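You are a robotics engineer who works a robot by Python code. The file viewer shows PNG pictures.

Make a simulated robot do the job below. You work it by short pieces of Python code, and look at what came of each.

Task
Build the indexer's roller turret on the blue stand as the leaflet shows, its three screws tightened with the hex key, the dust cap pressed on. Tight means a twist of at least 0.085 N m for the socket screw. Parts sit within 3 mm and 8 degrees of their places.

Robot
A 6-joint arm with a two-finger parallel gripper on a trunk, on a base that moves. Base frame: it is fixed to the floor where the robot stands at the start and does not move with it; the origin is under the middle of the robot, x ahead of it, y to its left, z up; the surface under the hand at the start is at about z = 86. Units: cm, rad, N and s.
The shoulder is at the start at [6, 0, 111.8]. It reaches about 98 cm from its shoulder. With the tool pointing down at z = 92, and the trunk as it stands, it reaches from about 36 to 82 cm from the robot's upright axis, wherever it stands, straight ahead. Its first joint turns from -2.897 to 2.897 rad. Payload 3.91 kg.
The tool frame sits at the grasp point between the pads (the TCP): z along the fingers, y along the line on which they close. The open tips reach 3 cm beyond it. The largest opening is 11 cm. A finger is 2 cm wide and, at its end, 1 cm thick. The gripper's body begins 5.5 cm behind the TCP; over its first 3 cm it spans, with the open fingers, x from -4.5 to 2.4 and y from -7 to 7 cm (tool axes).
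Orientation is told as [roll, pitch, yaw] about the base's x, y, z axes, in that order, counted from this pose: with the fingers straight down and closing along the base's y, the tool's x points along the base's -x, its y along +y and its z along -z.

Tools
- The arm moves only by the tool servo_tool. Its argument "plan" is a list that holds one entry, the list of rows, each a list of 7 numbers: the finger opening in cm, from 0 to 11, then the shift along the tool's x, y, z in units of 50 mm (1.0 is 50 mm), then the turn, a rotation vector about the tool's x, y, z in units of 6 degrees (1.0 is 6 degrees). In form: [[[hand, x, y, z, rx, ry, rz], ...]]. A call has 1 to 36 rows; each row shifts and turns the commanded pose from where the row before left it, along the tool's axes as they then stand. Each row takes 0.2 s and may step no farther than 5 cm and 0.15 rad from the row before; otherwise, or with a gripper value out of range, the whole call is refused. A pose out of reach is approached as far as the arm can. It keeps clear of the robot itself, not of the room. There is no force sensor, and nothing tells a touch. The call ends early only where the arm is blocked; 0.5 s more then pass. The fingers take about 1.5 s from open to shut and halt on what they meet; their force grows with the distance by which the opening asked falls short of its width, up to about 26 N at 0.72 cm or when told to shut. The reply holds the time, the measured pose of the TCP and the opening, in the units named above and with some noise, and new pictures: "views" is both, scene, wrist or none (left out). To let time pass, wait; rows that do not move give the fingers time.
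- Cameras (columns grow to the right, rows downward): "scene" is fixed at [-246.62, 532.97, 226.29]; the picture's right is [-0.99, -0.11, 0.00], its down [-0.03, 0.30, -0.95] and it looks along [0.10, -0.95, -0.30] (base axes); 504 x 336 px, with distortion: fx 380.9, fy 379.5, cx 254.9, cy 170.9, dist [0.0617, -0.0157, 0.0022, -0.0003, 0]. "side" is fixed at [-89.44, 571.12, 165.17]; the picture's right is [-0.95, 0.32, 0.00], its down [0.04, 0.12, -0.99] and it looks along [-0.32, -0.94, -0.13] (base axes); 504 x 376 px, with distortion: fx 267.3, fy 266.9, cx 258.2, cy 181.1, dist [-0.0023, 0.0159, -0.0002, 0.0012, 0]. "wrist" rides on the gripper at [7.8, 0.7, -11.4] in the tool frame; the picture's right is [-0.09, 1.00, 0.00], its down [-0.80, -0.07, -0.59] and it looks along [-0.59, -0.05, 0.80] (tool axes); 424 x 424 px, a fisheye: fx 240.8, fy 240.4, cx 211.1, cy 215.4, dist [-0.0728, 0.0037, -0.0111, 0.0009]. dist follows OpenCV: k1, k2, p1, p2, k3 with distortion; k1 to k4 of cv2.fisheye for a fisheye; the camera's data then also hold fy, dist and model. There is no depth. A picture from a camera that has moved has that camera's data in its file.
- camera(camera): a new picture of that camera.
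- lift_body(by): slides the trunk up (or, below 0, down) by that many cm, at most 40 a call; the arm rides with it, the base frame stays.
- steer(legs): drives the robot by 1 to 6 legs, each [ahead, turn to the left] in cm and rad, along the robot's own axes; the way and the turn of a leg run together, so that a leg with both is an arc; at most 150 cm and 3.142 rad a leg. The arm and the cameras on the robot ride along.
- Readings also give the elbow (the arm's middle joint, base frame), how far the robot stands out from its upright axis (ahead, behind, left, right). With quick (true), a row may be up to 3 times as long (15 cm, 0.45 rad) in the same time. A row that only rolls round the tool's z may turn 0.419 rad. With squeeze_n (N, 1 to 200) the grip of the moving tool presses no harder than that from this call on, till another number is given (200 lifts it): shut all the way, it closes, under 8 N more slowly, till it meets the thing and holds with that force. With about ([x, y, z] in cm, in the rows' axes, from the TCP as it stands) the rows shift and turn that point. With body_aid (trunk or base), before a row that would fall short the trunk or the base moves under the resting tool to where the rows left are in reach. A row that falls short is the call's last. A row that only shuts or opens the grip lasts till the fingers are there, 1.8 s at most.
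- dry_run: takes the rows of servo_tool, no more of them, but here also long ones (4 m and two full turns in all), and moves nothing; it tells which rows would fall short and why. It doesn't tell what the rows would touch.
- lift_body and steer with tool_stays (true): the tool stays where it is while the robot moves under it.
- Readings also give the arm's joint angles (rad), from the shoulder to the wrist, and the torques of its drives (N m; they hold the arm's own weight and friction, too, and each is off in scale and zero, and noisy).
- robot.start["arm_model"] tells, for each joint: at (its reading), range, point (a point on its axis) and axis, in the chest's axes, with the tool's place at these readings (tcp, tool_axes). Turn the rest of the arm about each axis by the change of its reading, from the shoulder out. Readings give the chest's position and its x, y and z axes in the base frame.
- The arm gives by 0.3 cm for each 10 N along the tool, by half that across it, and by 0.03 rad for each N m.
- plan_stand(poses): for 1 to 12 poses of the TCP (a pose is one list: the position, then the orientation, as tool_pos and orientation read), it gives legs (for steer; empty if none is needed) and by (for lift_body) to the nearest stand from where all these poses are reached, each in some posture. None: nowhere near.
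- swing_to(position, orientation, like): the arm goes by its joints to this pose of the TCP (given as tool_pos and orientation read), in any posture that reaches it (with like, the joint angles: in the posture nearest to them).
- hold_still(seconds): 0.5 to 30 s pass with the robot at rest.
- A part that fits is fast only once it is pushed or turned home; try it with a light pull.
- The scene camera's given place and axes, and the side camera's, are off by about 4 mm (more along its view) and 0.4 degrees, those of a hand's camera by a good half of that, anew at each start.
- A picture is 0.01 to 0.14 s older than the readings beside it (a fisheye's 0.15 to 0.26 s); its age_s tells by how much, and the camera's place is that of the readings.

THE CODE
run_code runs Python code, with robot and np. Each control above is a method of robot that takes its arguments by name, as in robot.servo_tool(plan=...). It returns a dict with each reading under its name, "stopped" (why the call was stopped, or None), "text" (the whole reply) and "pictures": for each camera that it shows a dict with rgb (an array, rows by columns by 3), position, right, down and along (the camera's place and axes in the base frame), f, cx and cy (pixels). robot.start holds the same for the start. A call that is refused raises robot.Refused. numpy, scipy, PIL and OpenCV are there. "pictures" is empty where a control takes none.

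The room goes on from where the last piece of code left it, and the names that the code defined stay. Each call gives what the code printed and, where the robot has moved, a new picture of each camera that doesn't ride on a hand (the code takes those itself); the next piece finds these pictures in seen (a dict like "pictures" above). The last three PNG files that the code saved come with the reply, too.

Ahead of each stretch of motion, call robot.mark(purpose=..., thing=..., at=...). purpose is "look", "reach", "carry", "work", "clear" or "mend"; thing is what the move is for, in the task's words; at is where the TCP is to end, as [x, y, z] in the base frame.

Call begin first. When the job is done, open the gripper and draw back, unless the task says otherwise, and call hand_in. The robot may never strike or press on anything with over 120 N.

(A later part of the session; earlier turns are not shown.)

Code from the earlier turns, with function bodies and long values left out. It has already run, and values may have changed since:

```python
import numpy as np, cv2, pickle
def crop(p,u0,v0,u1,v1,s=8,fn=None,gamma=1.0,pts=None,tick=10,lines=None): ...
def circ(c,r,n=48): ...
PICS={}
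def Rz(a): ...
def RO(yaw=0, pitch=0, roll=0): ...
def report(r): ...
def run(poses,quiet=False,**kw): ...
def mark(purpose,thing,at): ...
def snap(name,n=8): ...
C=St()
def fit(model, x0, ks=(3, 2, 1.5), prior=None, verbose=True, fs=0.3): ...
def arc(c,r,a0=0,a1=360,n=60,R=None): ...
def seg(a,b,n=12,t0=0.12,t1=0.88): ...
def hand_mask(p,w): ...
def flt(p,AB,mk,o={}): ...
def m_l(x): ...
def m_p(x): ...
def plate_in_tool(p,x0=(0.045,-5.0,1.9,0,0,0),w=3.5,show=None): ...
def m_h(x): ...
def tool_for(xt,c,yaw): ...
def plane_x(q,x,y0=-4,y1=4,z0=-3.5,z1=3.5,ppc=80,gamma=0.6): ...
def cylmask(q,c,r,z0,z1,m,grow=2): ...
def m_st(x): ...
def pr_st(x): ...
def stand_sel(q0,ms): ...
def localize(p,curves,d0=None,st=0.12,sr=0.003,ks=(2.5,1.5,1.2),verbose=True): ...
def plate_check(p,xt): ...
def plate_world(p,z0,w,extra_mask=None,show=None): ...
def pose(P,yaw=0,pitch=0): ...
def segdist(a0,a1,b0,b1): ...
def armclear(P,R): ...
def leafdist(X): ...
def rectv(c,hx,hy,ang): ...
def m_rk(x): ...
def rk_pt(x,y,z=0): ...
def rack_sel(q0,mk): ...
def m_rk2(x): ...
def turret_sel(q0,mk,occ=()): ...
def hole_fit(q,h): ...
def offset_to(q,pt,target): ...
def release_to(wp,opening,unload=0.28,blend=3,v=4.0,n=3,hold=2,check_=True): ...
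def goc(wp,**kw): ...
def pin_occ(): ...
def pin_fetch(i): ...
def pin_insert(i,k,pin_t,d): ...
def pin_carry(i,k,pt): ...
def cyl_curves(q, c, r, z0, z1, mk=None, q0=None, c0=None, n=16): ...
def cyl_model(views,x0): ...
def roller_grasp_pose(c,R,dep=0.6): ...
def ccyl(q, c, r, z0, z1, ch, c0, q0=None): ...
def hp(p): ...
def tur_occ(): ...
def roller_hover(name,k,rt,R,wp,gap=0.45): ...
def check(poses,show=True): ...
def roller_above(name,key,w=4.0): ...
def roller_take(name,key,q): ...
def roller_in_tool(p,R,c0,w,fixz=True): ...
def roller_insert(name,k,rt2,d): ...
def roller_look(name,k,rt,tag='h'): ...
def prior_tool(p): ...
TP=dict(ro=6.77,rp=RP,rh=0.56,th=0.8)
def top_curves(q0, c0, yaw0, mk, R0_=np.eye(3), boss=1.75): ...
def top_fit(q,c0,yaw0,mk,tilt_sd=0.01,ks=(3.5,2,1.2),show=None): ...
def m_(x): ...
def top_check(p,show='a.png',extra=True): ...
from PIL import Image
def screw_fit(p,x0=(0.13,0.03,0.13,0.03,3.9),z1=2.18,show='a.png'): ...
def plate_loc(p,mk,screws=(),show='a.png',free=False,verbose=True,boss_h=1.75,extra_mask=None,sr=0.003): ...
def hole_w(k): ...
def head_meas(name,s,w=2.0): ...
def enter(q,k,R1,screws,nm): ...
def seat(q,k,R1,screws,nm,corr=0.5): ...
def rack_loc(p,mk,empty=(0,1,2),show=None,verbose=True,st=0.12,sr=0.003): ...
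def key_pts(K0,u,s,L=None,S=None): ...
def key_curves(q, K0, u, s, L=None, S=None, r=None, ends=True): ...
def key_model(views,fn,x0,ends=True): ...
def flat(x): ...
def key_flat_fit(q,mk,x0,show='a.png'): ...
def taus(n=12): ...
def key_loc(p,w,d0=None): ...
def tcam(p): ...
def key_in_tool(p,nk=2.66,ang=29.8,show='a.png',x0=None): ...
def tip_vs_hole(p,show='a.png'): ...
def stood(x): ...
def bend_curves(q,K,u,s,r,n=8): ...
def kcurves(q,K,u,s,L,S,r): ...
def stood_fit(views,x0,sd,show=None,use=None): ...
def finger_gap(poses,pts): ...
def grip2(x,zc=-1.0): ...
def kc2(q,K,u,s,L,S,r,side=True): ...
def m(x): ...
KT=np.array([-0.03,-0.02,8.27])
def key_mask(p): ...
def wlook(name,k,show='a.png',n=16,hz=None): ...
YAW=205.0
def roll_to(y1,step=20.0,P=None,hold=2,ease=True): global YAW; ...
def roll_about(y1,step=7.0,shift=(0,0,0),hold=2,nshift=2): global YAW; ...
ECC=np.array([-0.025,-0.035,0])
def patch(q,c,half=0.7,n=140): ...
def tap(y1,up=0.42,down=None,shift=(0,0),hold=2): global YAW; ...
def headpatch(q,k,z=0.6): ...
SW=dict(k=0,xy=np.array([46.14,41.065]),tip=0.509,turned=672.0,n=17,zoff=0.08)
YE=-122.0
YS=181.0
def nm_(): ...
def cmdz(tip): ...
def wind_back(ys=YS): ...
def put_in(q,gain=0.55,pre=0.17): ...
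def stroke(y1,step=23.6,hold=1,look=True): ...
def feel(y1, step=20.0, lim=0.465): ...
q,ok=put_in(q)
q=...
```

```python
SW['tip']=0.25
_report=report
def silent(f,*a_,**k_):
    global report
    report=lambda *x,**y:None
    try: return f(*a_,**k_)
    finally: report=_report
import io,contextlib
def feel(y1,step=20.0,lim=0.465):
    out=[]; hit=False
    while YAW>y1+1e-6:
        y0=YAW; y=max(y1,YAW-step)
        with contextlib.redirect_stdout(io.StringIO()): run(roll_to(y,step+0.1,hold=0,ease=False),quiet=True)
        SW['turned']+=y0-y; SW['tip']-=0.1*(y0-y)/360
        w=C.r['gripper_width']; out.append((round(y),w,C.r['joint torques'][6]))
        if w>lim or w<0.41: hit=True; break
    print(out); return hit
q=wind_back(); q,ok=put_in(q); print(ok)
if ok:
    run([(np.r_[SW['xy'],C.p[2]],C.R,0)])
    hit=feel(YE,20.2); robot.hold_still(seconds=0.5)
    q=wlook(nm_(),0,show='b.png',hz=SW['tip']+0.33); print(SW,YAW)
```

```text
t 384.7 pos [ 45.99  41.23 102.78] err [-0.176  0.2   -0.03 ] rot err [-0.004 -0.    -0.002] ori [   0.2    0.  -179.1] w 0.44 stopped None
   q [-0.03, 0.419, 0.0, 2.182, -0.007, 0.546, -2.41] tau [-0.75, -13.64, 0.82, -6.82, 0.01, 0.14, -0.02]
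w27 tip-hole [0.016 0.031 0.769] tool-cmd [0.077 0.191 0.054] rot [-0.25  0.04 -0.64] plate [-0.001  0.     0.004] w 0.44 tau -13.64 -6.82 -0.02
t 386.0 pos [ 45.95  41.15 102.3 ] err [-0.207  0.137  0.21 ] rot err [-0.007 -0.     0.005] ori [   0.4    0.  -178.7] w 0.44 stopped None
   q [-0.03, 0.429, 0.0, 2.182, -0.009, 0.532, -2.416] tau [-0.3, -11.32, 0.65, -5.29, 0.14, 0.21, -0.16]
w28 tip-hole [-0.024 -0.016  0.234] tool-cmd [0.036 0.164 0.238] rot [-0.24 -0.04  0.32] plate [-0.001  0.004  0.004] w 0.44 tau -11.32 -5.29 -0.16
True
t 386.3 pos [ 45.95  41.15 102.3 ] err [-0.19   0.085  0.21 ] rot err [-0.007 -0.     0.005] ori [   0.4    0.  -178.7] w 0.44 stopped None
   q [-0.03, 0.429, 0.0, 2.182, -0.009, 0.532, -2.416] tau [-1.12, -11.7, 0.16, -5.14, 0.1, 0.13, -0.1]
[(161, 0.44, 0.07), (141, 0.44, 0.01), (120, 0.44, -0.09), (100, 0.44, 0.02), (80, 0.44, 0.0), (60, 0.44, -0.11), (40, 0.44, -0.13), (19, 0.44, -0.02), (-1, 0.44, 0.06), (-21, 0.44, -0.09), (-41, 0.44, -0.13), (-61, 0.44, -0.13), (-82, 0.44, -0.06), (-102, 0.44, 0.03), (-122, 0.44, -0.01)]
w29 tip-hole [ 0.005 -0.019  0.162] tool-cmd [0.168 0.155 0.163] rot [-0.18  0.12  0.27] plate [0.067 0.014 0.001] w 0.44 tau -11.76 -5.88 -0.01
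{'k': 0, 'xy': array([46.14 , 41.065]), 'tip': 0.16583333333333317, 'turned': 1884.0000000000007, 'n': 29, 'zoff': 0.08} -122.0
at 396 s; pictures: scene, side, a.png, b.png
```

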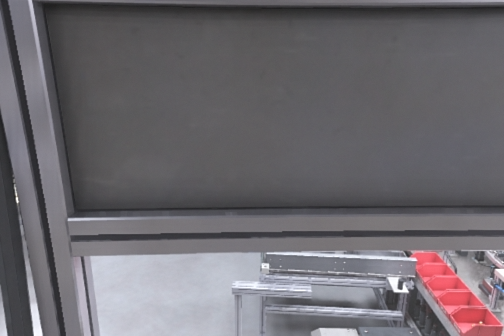

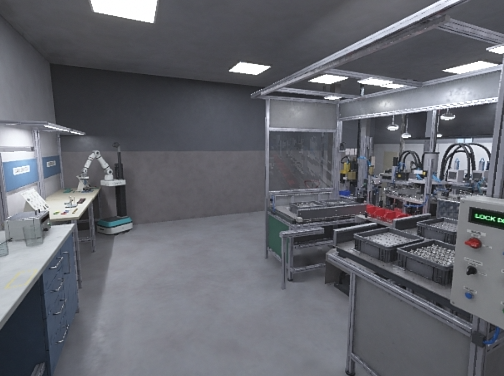

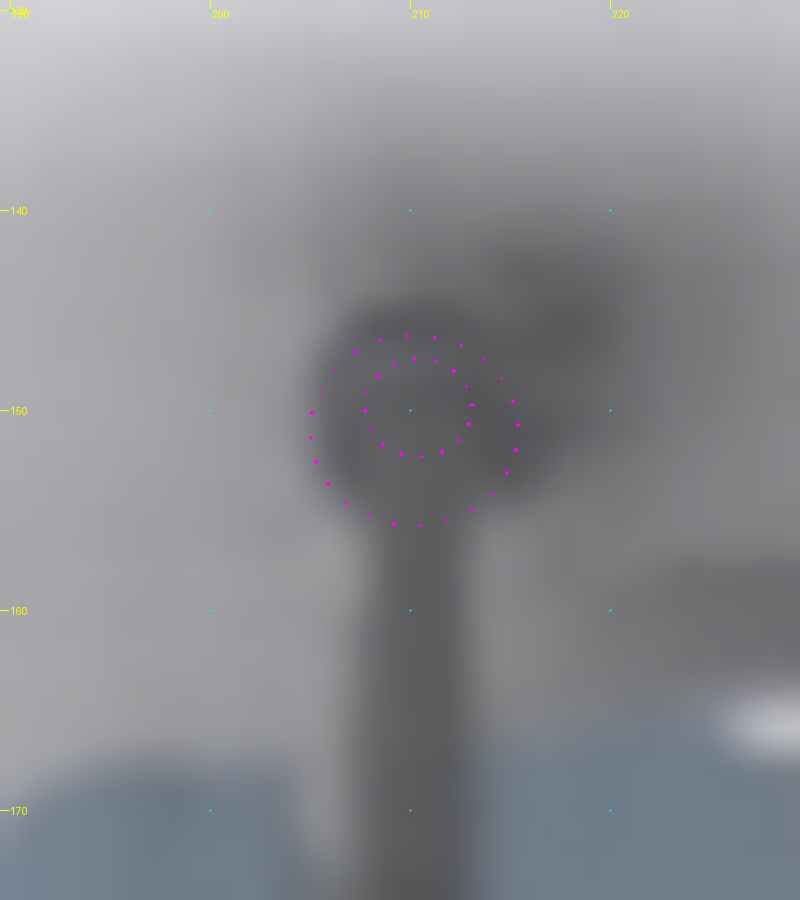

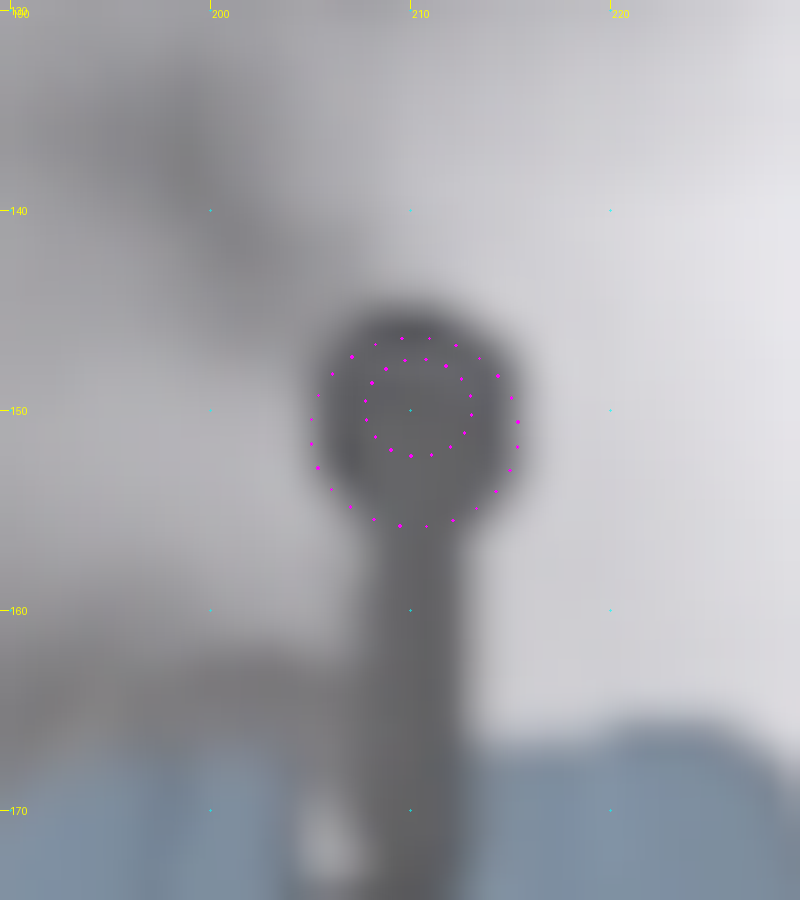

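```python
q=wind_back(); q,ok=put_in(q); print(ok)
if ok:
    run([(np.r_[SW['xy'],C.p[2]],C.R,0)])
    hit=feel(YE,15.2); robot.hold_still(seconds=0.5)
    q=wlook(nm_(),0,show='b.png',hz=SW['tip']+0.33); print(SW,YAW)
```

```text
t 400.4 pos [ 45.95  41.24 102.86] err [-0.216  0.21   0.134] rot err [-0.002 -0.004 -0.002] ori [   0.1    0.2 -179.1] w 0.44 stopped None
   q [-0.03, 0.415, 0.0, 2.187, -0.009, 0.538, -2.409] tau [-0.74, -12.88, 0.41, -7.46, 0.04, 0.07, 0.04]
w30 tip-hole [-0.075 -0.017  0.731] tool-cmd [-0.039  0.121  0.1  ] rot [-0.1  -0.15 -0.01] plate [0.001 0.001 0.005] w 0.44 tau -12.88 -7.46 0.04
t 401.6 pos [ 46.05  41.23 102.29] err [-0.157  0.19   0.284] rot err [-0.001 -0.002  0.007] ori [   0.1    0.1 -178.6] w 0.44 stopped None
   q [-0.028, 0.429, 0.0, 2.187, -0.005, 0.522, -2.421] tau [-1.04, -10.69, 0.66, -5.27, 0.01, 0.14, -0.05]
w31 tip-hole [-0.003 -0.001  0.129] tool-cmd [0.007 0.13  0.219] rot [-0.07 -0.04  0.34] plate [-0.001  0.006  0.006] w 0.44 tau -10.69 -5.27 -0.05
True
t 401.9 pos [ 46.05  41.25 102.29] err [-0.09   0.185  0.284] rot err [-0.003 -0.002  0.007] ori [   0.2    0.1 -178.6] w 0.44 stopped None
   q [-0.03, 0.429, 0.0, 2.187, -0.009, 0.524, -2.416] tau [-0.93, -11.53, 0.57, -5.48, 0.11, -0.04, -0.1]
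[(166, 0.44, -0.18), (151, 0.44, 0.0), (135, 0.44, -0.08), (120, 0.44, -0.01), (105, 0.44, 0.02), (90, 0.44, -0.04), (75, 0.44, 0.03), (59, 0.44, -0.03), (44, 0.44, -0.04), (29, 0.44, -0.11), (14, 0.44, 0.01), (-1, 0.44, 0.09), (-17, 0.45, 0.16), (-32, 0.54, 0.26)]
w32 tip-hole [-0.012 -0.093  0.142] tool-cmd [-0.001  0.111  0.219] rot [-0.45 -0.29  0.78] plate [ 0.014  0.001 -0.006] w 0.54 tau -12.36 -5.53 0.26
{'k': 0, 'xy': array([46.14 , 41.065]), 'tip': 0.10672222222222215, 'turned': 2096.8000000000006, 'n': 32, 'zoff': 0.08} -31.79999999999998
at 411 s; pictures: scene, side, a.png, b.png
```

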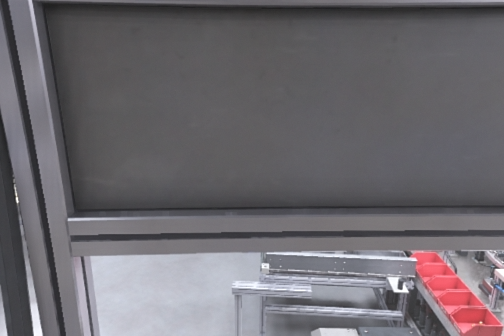

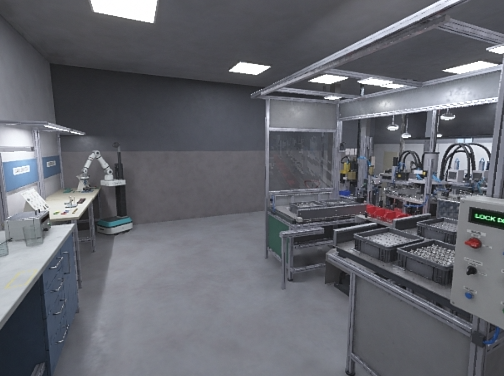

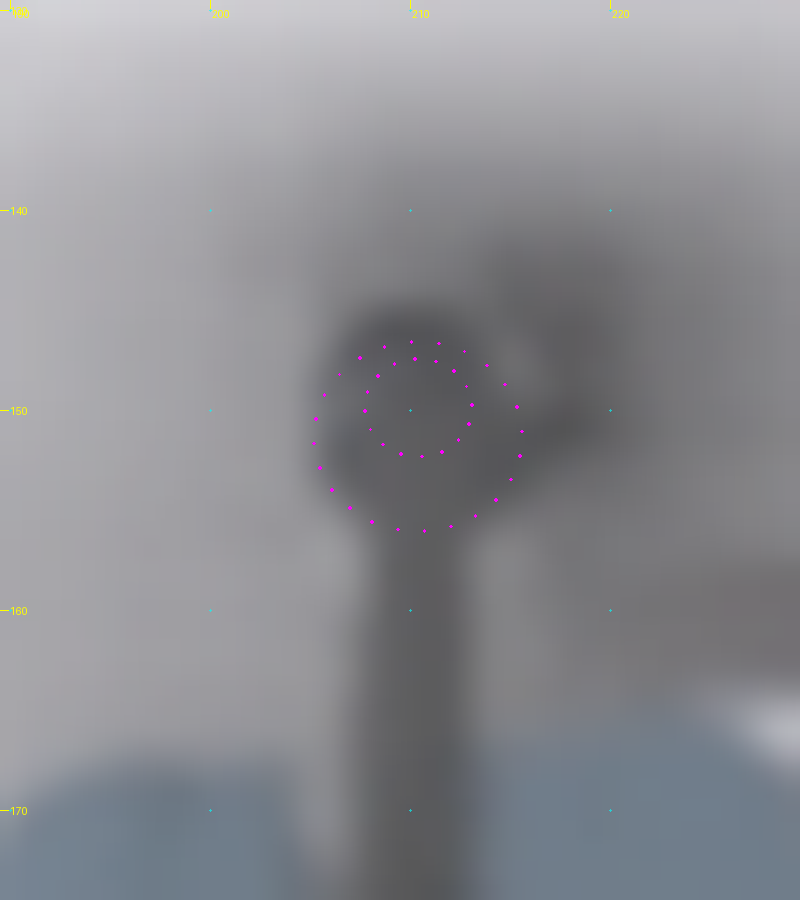

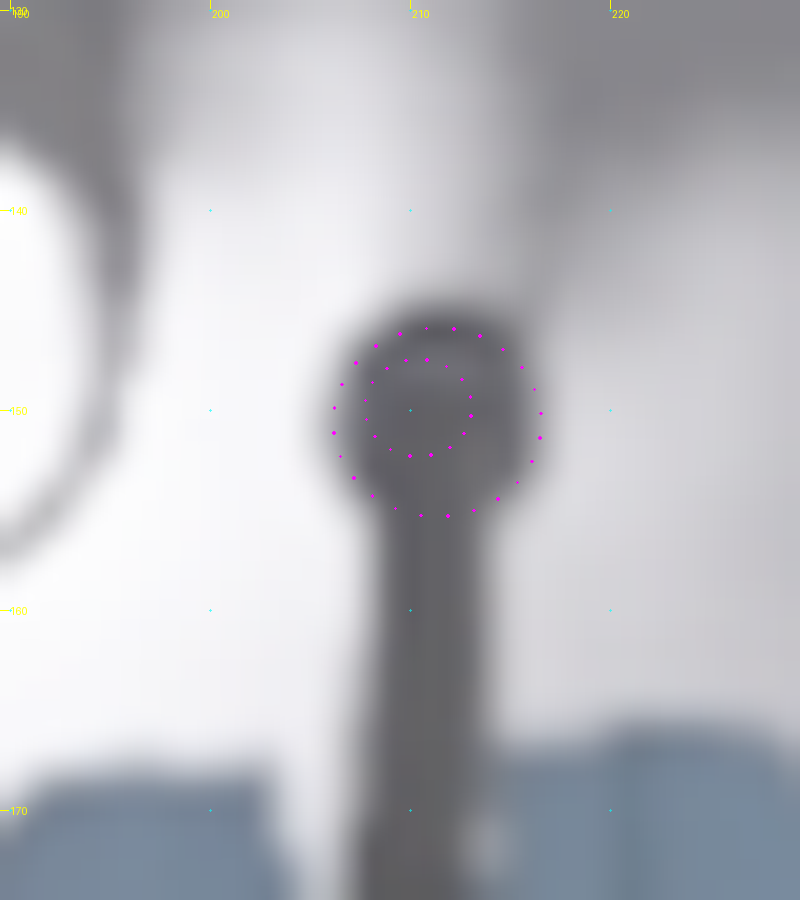

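```python
r=run(roll_to(YAW+8,8.1,hold=1,ease=False))
print(C.r['gripper_width'])
mark('clear','socket screw 1',C.p+[0,0,1.0])
P=C.p.copy(); r=run([(P+[0,0,z],C.R,0) for z in (0.4,0.9,1.1,1.1)])
q=wlook(nm_(),0,show=None,hz=0.47)
a1=np.array(crop(tcam(PICS['w5']),195,135,225,245,10,None,gamma=0.6)); a2=np.array(crop(tcam(PICS['w%d'%SW['n']]),195,135,225,245,10,None,gamma=0.6,pts=circ(KT,0.23)[::3]))
Image.fromarray(np.hstack([a1,a2])).save('a.png')
```

```text
t 411.9 pos [ 46.13  41.28 102.03] err [-0.01   0.215  0.024] rot err [ 0.    -0.002  0.005] ori [  0.1  -0.1 -23.5] w 0.47 stopped None
   q [-0.028, 0.431, 0.0, 2.187, -0.003, 0.524, 1.154] tau [-1.52, -12.1, 0.3, -6.72, -0.05, 0.23, -0.05]
0.47
t 413.1 pos [ 45.97  41.22 103.07] err [-0.17   0.155 -0.036] rot err [ 0.    -0.002  0.005] ori [  0.1  -0.1 -23.5] w 0.47 stopped None
   q [-0.03, 0.41, 0.0, 2.183, -0.005, 0.548, 1.155] tau [-1.09, -12.93, 0.38, -6.92, 0.05, 0.19, -0.14]
w33 tip-hole [-0.073 -0.03   1.192] tool-cmd [-0.099  0.089  0.175] rot [ 0.16 -0.41  0.26] plate [-0.001  0.004 -0.001] w 0.47 tau -12.93 -6.92 -0.14
at 413 s; pictures: scene, side, a.png
```

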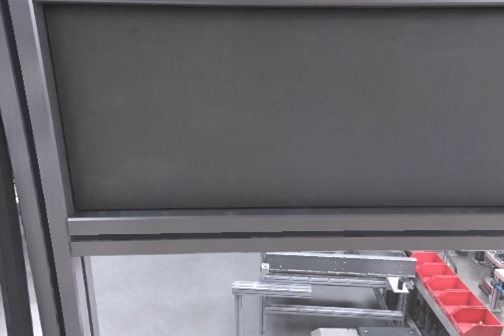

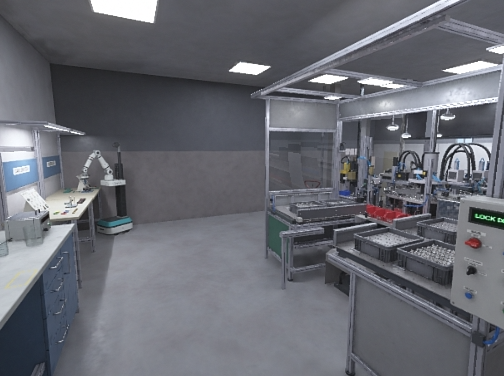

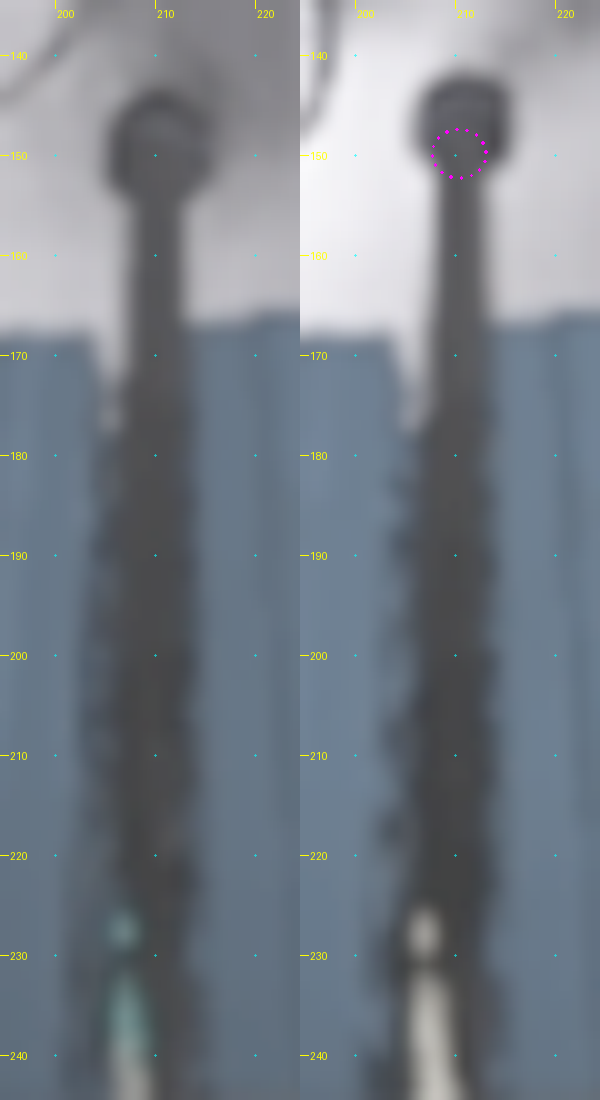

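```python
mark('reach','socket screw 2',np.r_[hole_w(1)[:2],103.0])
P=C.p.copy(); r=run([(P+[-0.25*f,0.25*f,1.15*f],C.R,0) for f in (0.45,0.85,1,1,1)])
p=snap('kt1',24)
def tip_fit(p,x0=(0,0),z=8.27,show='a.png'):
    tc=tcam(p); cam=tc['position']
    def m(x):
        T=np.array([x[0],x[1],z]); u=np.array([0,x[3],1.0]); e=np.cross(u,T-cam); e/=np.linalg.norm(e)
        out=[(tc,*seg(T-u*4.2+sg*x[2]*e,T-u*0.5+sg*x[2]*e,14,0,1),dict(thr=4)) for sg in (-1,1)]
        return out+[(tc,*arc(T,x[2]+0.015,-30,30,6),dict(thr=4))]
    x=fit(m,np.r_[x0,0.21,0],ks=(2.5,1.5,1.2),prior=lambda x:np.array([0.3*x[3]/0.02]))
    if show: crop(tc,195,135,225,175,24,show,gamma=0.6,pts=np.concatenate([m_[1] for m_ in m(x)]))
    return x
xt=tip_fit(p)
xo=tip_fit(PICS['w11'],x0=KT[:2],show=None); xo=tip_fit(PICS['k18'],x0=KT[:2],show=None)
```

```text
t 414.1 pos [ 45.73  41.47 104.26] err [-0.16   0.155  0.004] rot err [ 0.    -0.002  0.005] ori [  0.1  -0.1 -23.5] w 0.47 stopped None
   q [-0.038, 0.384, 0.0, 2.178, -0.003, 0.578, 1.164] tau [-1.07, -13.12, 0.04, -7.64, 0.03, 0.23, -0.01]
fit [ 0.116 -0.     0.212 -0.003] med|r| 0.072 n 29 sd [0.032 0.015 0.006 0.006]
fit [-0.071 -0.019  0.208 -0.   ] med|r| 0.065 n 35 sd [0.014 0.013 0.006 0.005]
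fit [-0.181 -0.031  0.228  0.004] med|r| 0.095 n 35 sd [0.017 0.013 0.006 0.005]
at 414 s; pictures: scene, side, a.png
```

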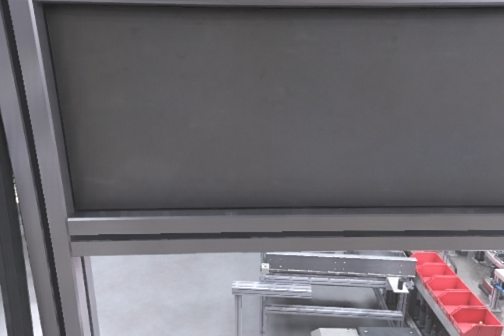

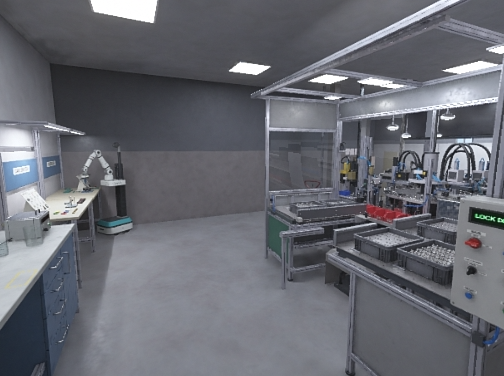

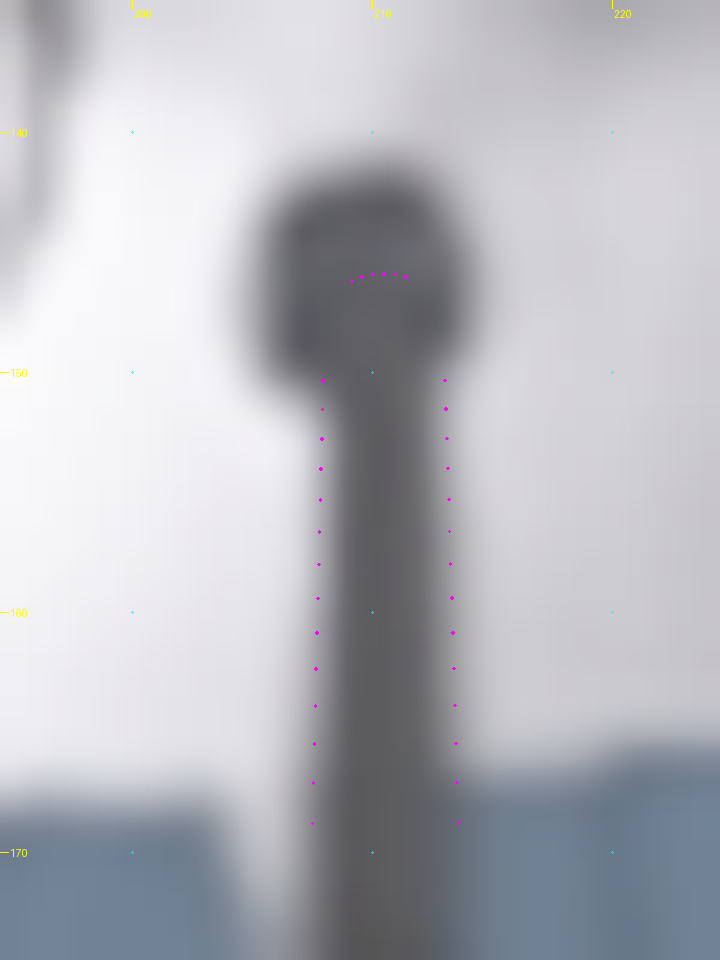

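```python
def glide(P1,y1,step=20.0,hold=2,zprof=None):
    global YAW
    n=int(np.ceil(abs(y1-YAW)/step)); w=np.r_[0.5,np.ones(n-1),0.5]; f=np.cumsum(w)/w.sum(); P0=C.p.copy(); ps=[]
    for t in f:
        P=P0+(np.array(P1)-P0)*t
        if zprof is not None: P[2]=P0[2]+(P1[2]-P0[2])*zprof(t)
        ps.append((P,RO(YAW+(y1-YAW)*t,0),0))
    YAW=y1
    return run(ps+[ps[-1]]*hold,quick=True)
r=glide([43.9,41.5,C.p[2]],90,hold=3)
p=snap('kt2',24); xt=tip_fit(p)
```

```text
t 416.3 pos [ 43.8   41.65 104.23] err [-0.1    0.15  -0.026] rot err [-0.003  0.002  0.   ] ori [ 0.1  0.2 90. ] w 0.46 stopped None
   q [-0.075, 0.365, 0.0, 2.215, -0.005, 0.565, -0.78] tau [-0.54, -12.31, 0.44, -7.27, 0.06, 0.14, -0.04]
fit [-0.131 -0.033  0.197 -0.007] med|r| 0.055 n 34 sd [0.014 0.011 0.005 0.004]
at 416 s; pictures: scene, side, a.png
```

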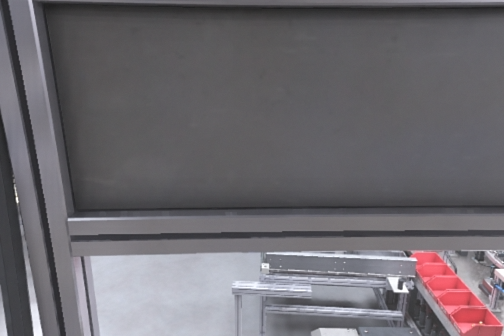

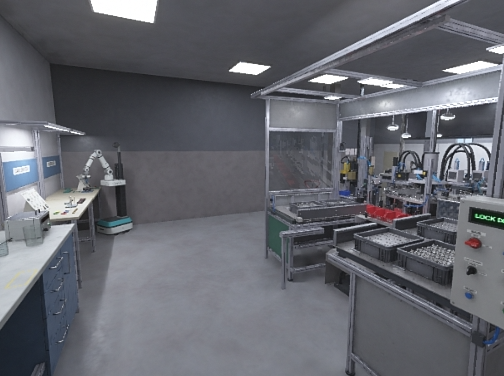

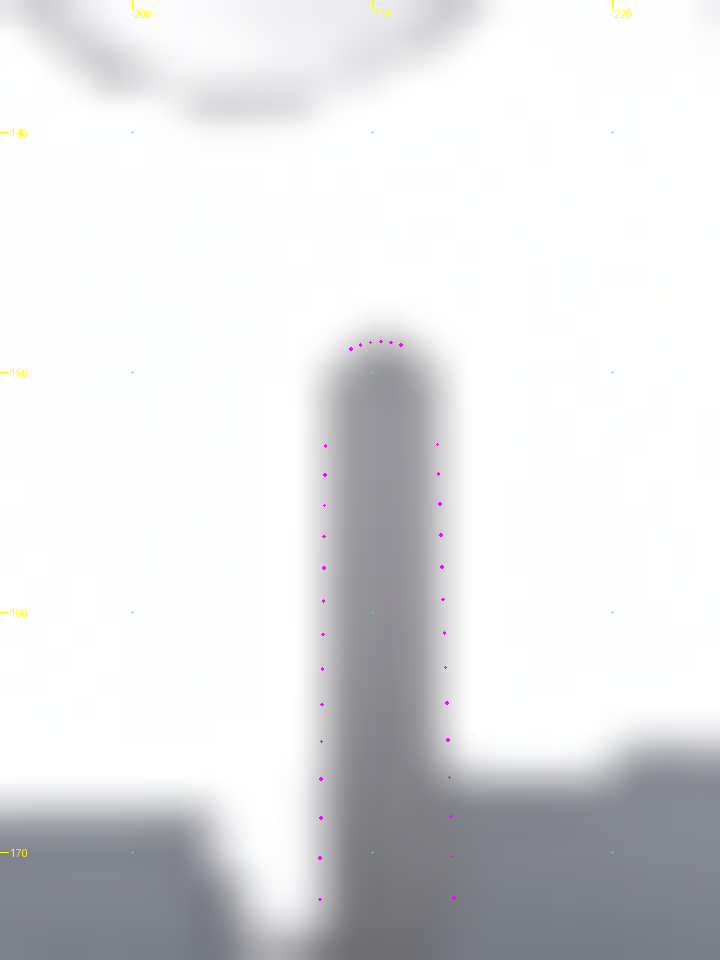

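```python
KT=np.array([-0.05,-0.028,8.27]); ECC=np.array([-0.04,-0.035,0])
SW.update(k=1,xy=hole_w(1)[:2]+np.array([46.14,41.065])-hole_w(0)[:2],tip=0.98-0.33,turned=0.0)
Pb=np.r_[SW['xy']-(RO(209,0)@ECC)[:2],cmdz(1.32)]
r=glide(Pb,209,hold=3,zprof=lambda t:max(0,(t-0.45)/0.55))
q=wlook(nm_(),1,n=20)
```

```text
t 418.6 pos [ 41.89  40.69 103.44] err [-0.177  0.078  0.11 ] rot err [-0.005 -0.002  0.   ] ori [   0.3   -0.1 -151. ] w 0.46 stopped None
   q [-0.093, 0.353, 0.0, 2.278, -0.007, 0.513, -2.836] tau [-1.41, -12.04, 0.82, -6.08, -0.1, 0.07, 0.04]
w34 tip-hole [ 0.034 -0.035  1.254] tool-cmd [0.151 0.126 0.006] rot [-0.2   0.03 -0.04] plate [ 0.054  0.011 -0.009] w 0.46 tau -12.04 -6.08 0.04
at 419 s; pictures: scene, side, a.png
```

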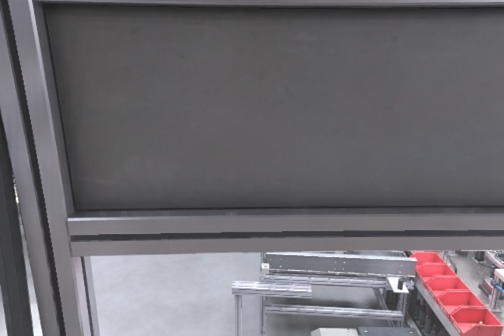

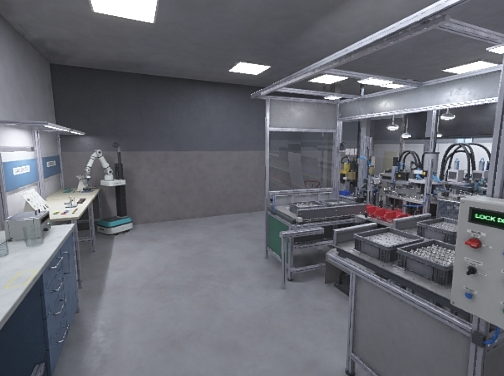

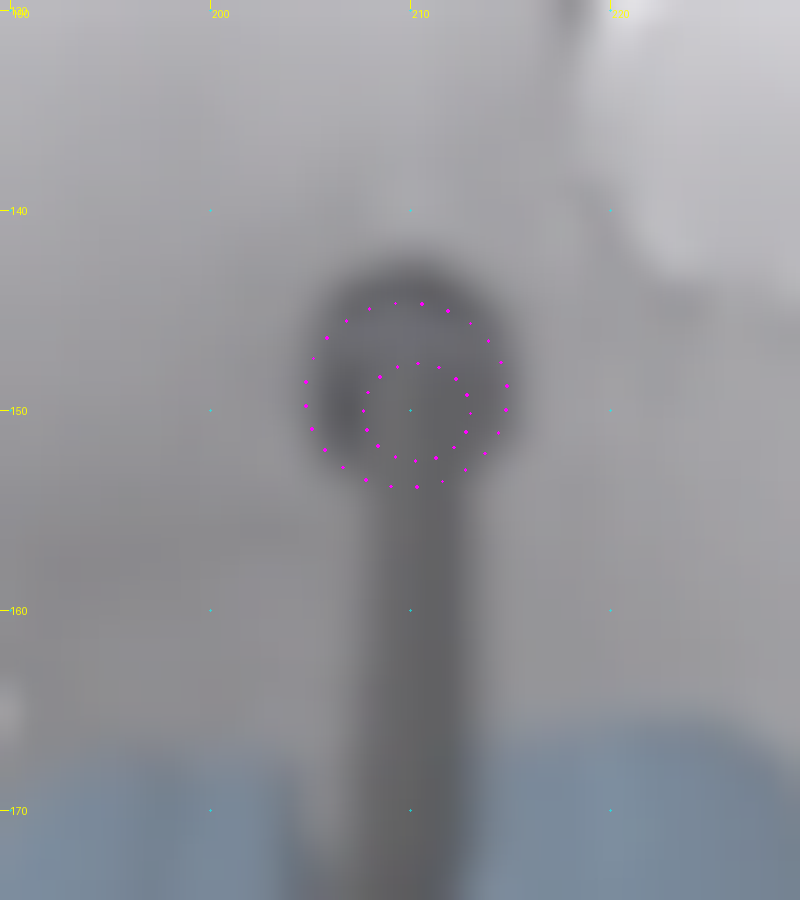

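```python
mark('work','socket screw 2',np.r_[hole_w(1)[:2],102.2])
P=np.r_[C.p[:2]-0.5*q['rel'][:2],C.p[2]]; dz=0.72-q['rel'][2]
run([(P+[0,0,dz*f],C.R,0) for f in (0.2,0.5,0.8,1,1,1)])
q=wlook(nm_(),1,n=16)
```

```text
t 419.9 pos [ 41.99  40.92 102.78] err [-0.06   0.291 -0.016] rot err [-0.005 -0.002 -0.002] ori [   0.3   -0.1 -151.1] w 0.46 stopped None
   q [-0.093, 0.365, 0.0, 2.279, -0.009, 0.501, -2.834] tau [-0.91, -12.11, 0.6, -6.38, 0.04, 0.08, -0.06]
w35 tip-hole [-0.019 -0.001  0.778] tool-cmd [0.121 0.147 0.069] rot [-0.2  -0.01 -0.09] plate [ 0.065  0.015 -0.003] w 0.46 tau -12.11 -6.38 -0.06
at 420 s; pictures: scene, side, a.png
```

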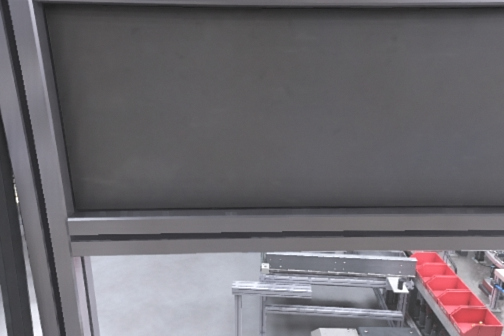

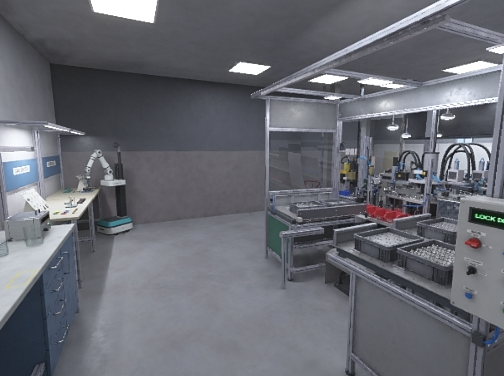

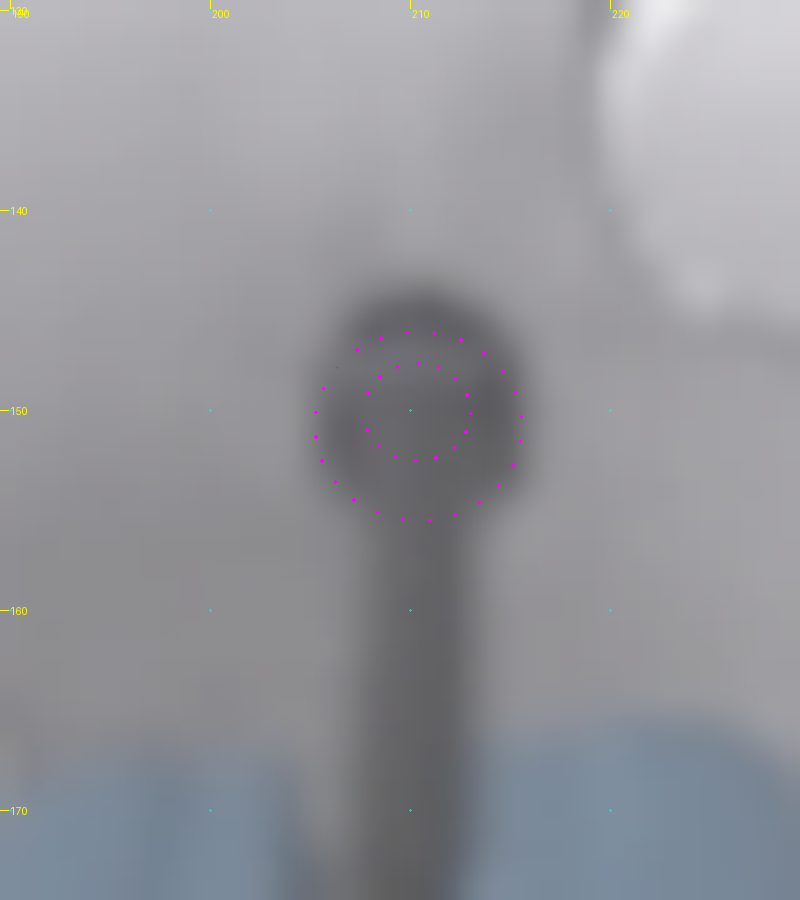

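```python
YE=-120.0; YS=183.0
SW['xy']=SW['xy']+[-0.01,0.01]; SW['zoff']=0.06; SW['tip']=0.66
def stroke(y1,step=23.6,hold=2,look=True):
    y0=YAW; P=np.r_[SW['xy'],min(C.p[2],cmdz(SW['tip']-0.17))]
    pre=[(P,C.R,0)] if np.abs(P-C.p).max()>1e-6 else []
    with contextlib.redirect_stdout(io.StringIO()): run(pre+roll_to(y1,step,P=P if pre else None,hold=hold),quiet=True)
    SW['turned']+=y0-y1; SW['tip']-=0.1*(y0-y1)/360
    if look:
        q=wlook(nm_(),SW['k'],show='b.png',n=10,hz=SW['tip']+0.33); print('   turned',SW['turned'],'expected tip',round(SW['tip'],3)); return q
def wind_back(ys=None):
    ys=YS if ys is None else ys
    Pb=np.r_[SW['xy']-(RO(ys,0)@ECC)[:2],cmdz(SW['tip']+0.33+0.24)]
    ps=[(np.r_[C.p[:2],C.p[2]+0.62*(Pb[2]-C.p[2])],C.R,0),(Pb,C.R,0),(Pb,C.R,0)]+roll_to(ys,23.6,P=Pb,hold=2)
    with contextlib.redirect_stdout(io.StringIO()): run(ps,quiet=True)
    return wlook(nm_(),SW['k'],show=None,n=10)
def cycle(y1=None,look=True):
    q=wind_back(); q,ok=put_in(q)
    if not ok: print('NOT IN'); return False
    q=stroke(YE if y1 is None else y1,look=look,hold=2 if look else 0)
    return 0.42<C.r['gripper_width']<0.49 and (q is None or abs(q['rel'][2]-SW['tip'])<0.1)
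q=stroke(YE)
ok=abs(q['rel'][2]-SW['tip'])<0.1
for i in range(2):
    if ok: ok=cycle()
print(ok)
```

```text
w36 tip-hole [-0.041 -0.021  0.495] tool-cmd [0.114 0.157 0.07 ] rot [-0.15 -0.01  0.45] plate [0.045 0.027 0.005] w 0.46 tau -12.04 -5.87 -0.14
   turned 329.0 expected tip 0.569
w37 tip-hole [-0.023  0.04   1.076] tool-cmd [0.158 0.196 0.002] rot [-0.29  0.24 -0.37] plate [0.074 0.009 0.005] w 0.46 tau -12.28 -6.4 -0.03
t 428.8 pos [ 41.96  40.72 102.48] err [-0.1    0.142  0.051] rot err [-0.002 -0.002  0.005] ori [   0.1    0.1 -176.7] w 0.46 stopped None
   q [-0.093, 0.37, 0.0, 2.283, -0.005, 0.489, -2.389] tau [-0.83, -10.99, 0.59, -5.51, 0.15, 0.24, -0.12]
w38 tip-hole [-0.031 -0.016  0.495] tool-cmd [0.121 0.143 0.158] rot [-0.15  0.14  0.29] plate [0.073 0.009 0.001] w 0.46 tau -10.99 -5.51 -0.12
w39 tip-hole [-0.043 -0.005  0.414] tool-cmd [0.072 0.161 0.083] rot [-0.12 -0.05  0.38] plate [0.011 0.02  0.007] w 0.46 tau -12.16 -4.9 -0.06
   turned 632.0 expected tip 0.484
w40 tip-hole [-0.031 -0.05   1.085] tool-cmd [0.157 0.07  0.094] rot [-0.02  0.29  0.29] plate [0.074 0.01  0.003] w 0.46 tau -11.93 -6.77 -0.06
t 437.8 pos [ 41.89  40.77 102.47] err [-0.174  0.142  0.126] rot err [-0.001 -0.003  0.003] ori [   0.1    0.2 -176.8] w 0.46 stopped None
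   q [-0.093, 0.372, 0.0, 2.285, -0.007, 0.485, -2.386] tau [-2.28, -10.76, 0.33, -3.91, 0.08, 0.44, -0.03]
w41 tip-hole [-0.016  0.002  0.408] tool-cmd [0.153 0.111 0.155] rot [-0.1   0.23  0.18] plate [0.08  0.015 0.002] w 0.46 tau -10.76 -3.91 -0.03
w42 tip-hole [-0.027  0.007  0.331] tool-cmd [0.091 0.165 0.083] rot [-0.03 -0.17  0.13] plate [0.03  0.026 0.006] w 0.46 tau -12.08 -5.11 -0.12
   turned 935.0 expected tip 0.4
True
at 441 s; pictures: scene, side, a.png, b.png
```

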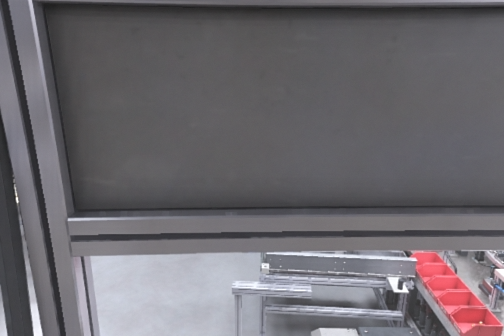

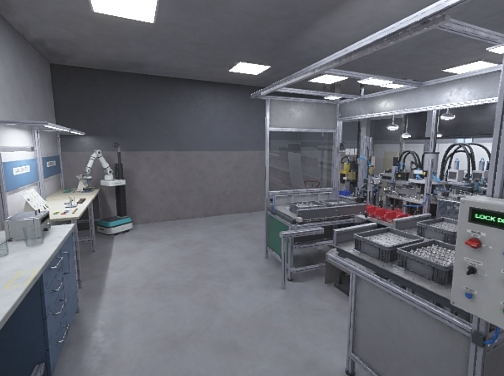

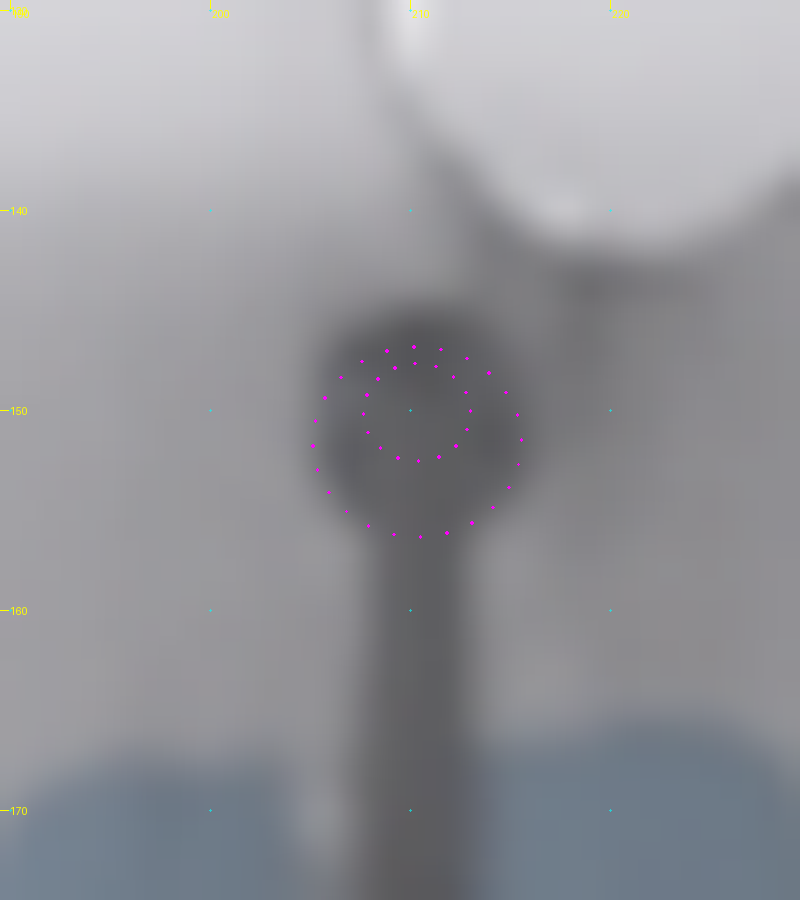

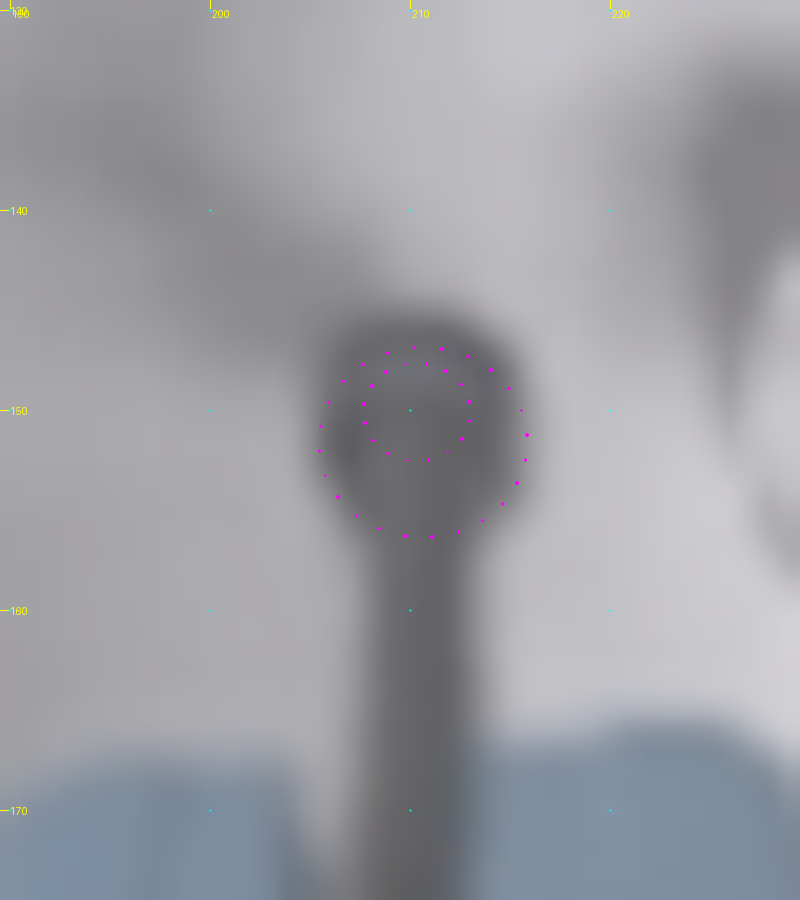

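```python
SW['tip']=0.345; SW['zoff']=0.03; SW['xy']=SW['xy']+[0.02,0]
ok=True
for i in range(2):
    if ok: ok=cycle()
print(ok)
```

```text
w43 tip-hole [-0.022 -0.007  0.881] tool-cmd [ 0.121  0.123 -0.   ] rot [-0.17  0.12 -0.26] plate [0.075 0.001 0.004] w 0.46 tau -12.4 -6.15 0.0
t 446.6 pos [ 41.98  40.88 102.24] err [-0.087  0.28   0.005] rot err [-0.004 -0.002 -0.001] ori [   0.2    0.1 -177. ] w 0.46 stopped None
   q [-0.093, 0.375, 0.0, 2.283, -0.009, 0.485, -2.379] tau [-0.36, -10.77, 0.3, -5.13, 0.03, 0.3, -0.04]
w44 tip-hole [0.002 0.006 0.324] tool-cmd [0.129 0.14  0.181] rot [-0.15  0.03 -0.14] plate [0.071 0.007 0.002] w 0.46 tau -10.77 -5.13 -0.04
w45 tip-hole [-0.034 -0.021  0.244] tool-cmd [0.097 0.169 0.099] rot [-0.22 -0.1   0.7 ] plate [0.054 0.031 0.   ] w 0.46 tau -11.04 -4.73 -0.04
   turned 1238.0 expected tip 0.261
w46 tip-hole [-0.019  0.012  0.825] tool-cmd [0.136 0.149 0.03 ] rot [-0.17  0.22 -0.15] plate [0.071 0.005 0.006] w 0.46 tau -12.56 -6.47 0.0
t 455.3 pos [ 42.05  40.81 102.37] err [-0.017  0.21   0.219] rot err [-0.003  0.002  0.007] ori [   0.2   -0.1 -176.6] w 0.46 stopped None
   q [-0.091, 0.379, 0.0, 2.281, -0.003, 0.487, -2.393] tau [-0.89, -10.95, 0.75, -6.05, 0.06, 0.29, -0.1]
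w47 tip-hole [-0.022 -0.002  0.229] tool-cmd [0.136 0.161 0.17 ] rot [-0.26  0.24  0.33] plate [0.071 0.019 0.002] w 0.46 tau -10.95 -6.05 -0.1
w48 tip-hole [-0.03  -0.024  0.151] tool-cmd [0.058 0.17  0.097] rot [-0.28 -0.16  0.6 ] plate [0.02  0.026 0.007] w 0.46 tau -11.36 -4.06 -0.05
   turned 1541.0 expected tip 0.177
True
at 459 s; pictures: scene, side, a.png, b.png
```

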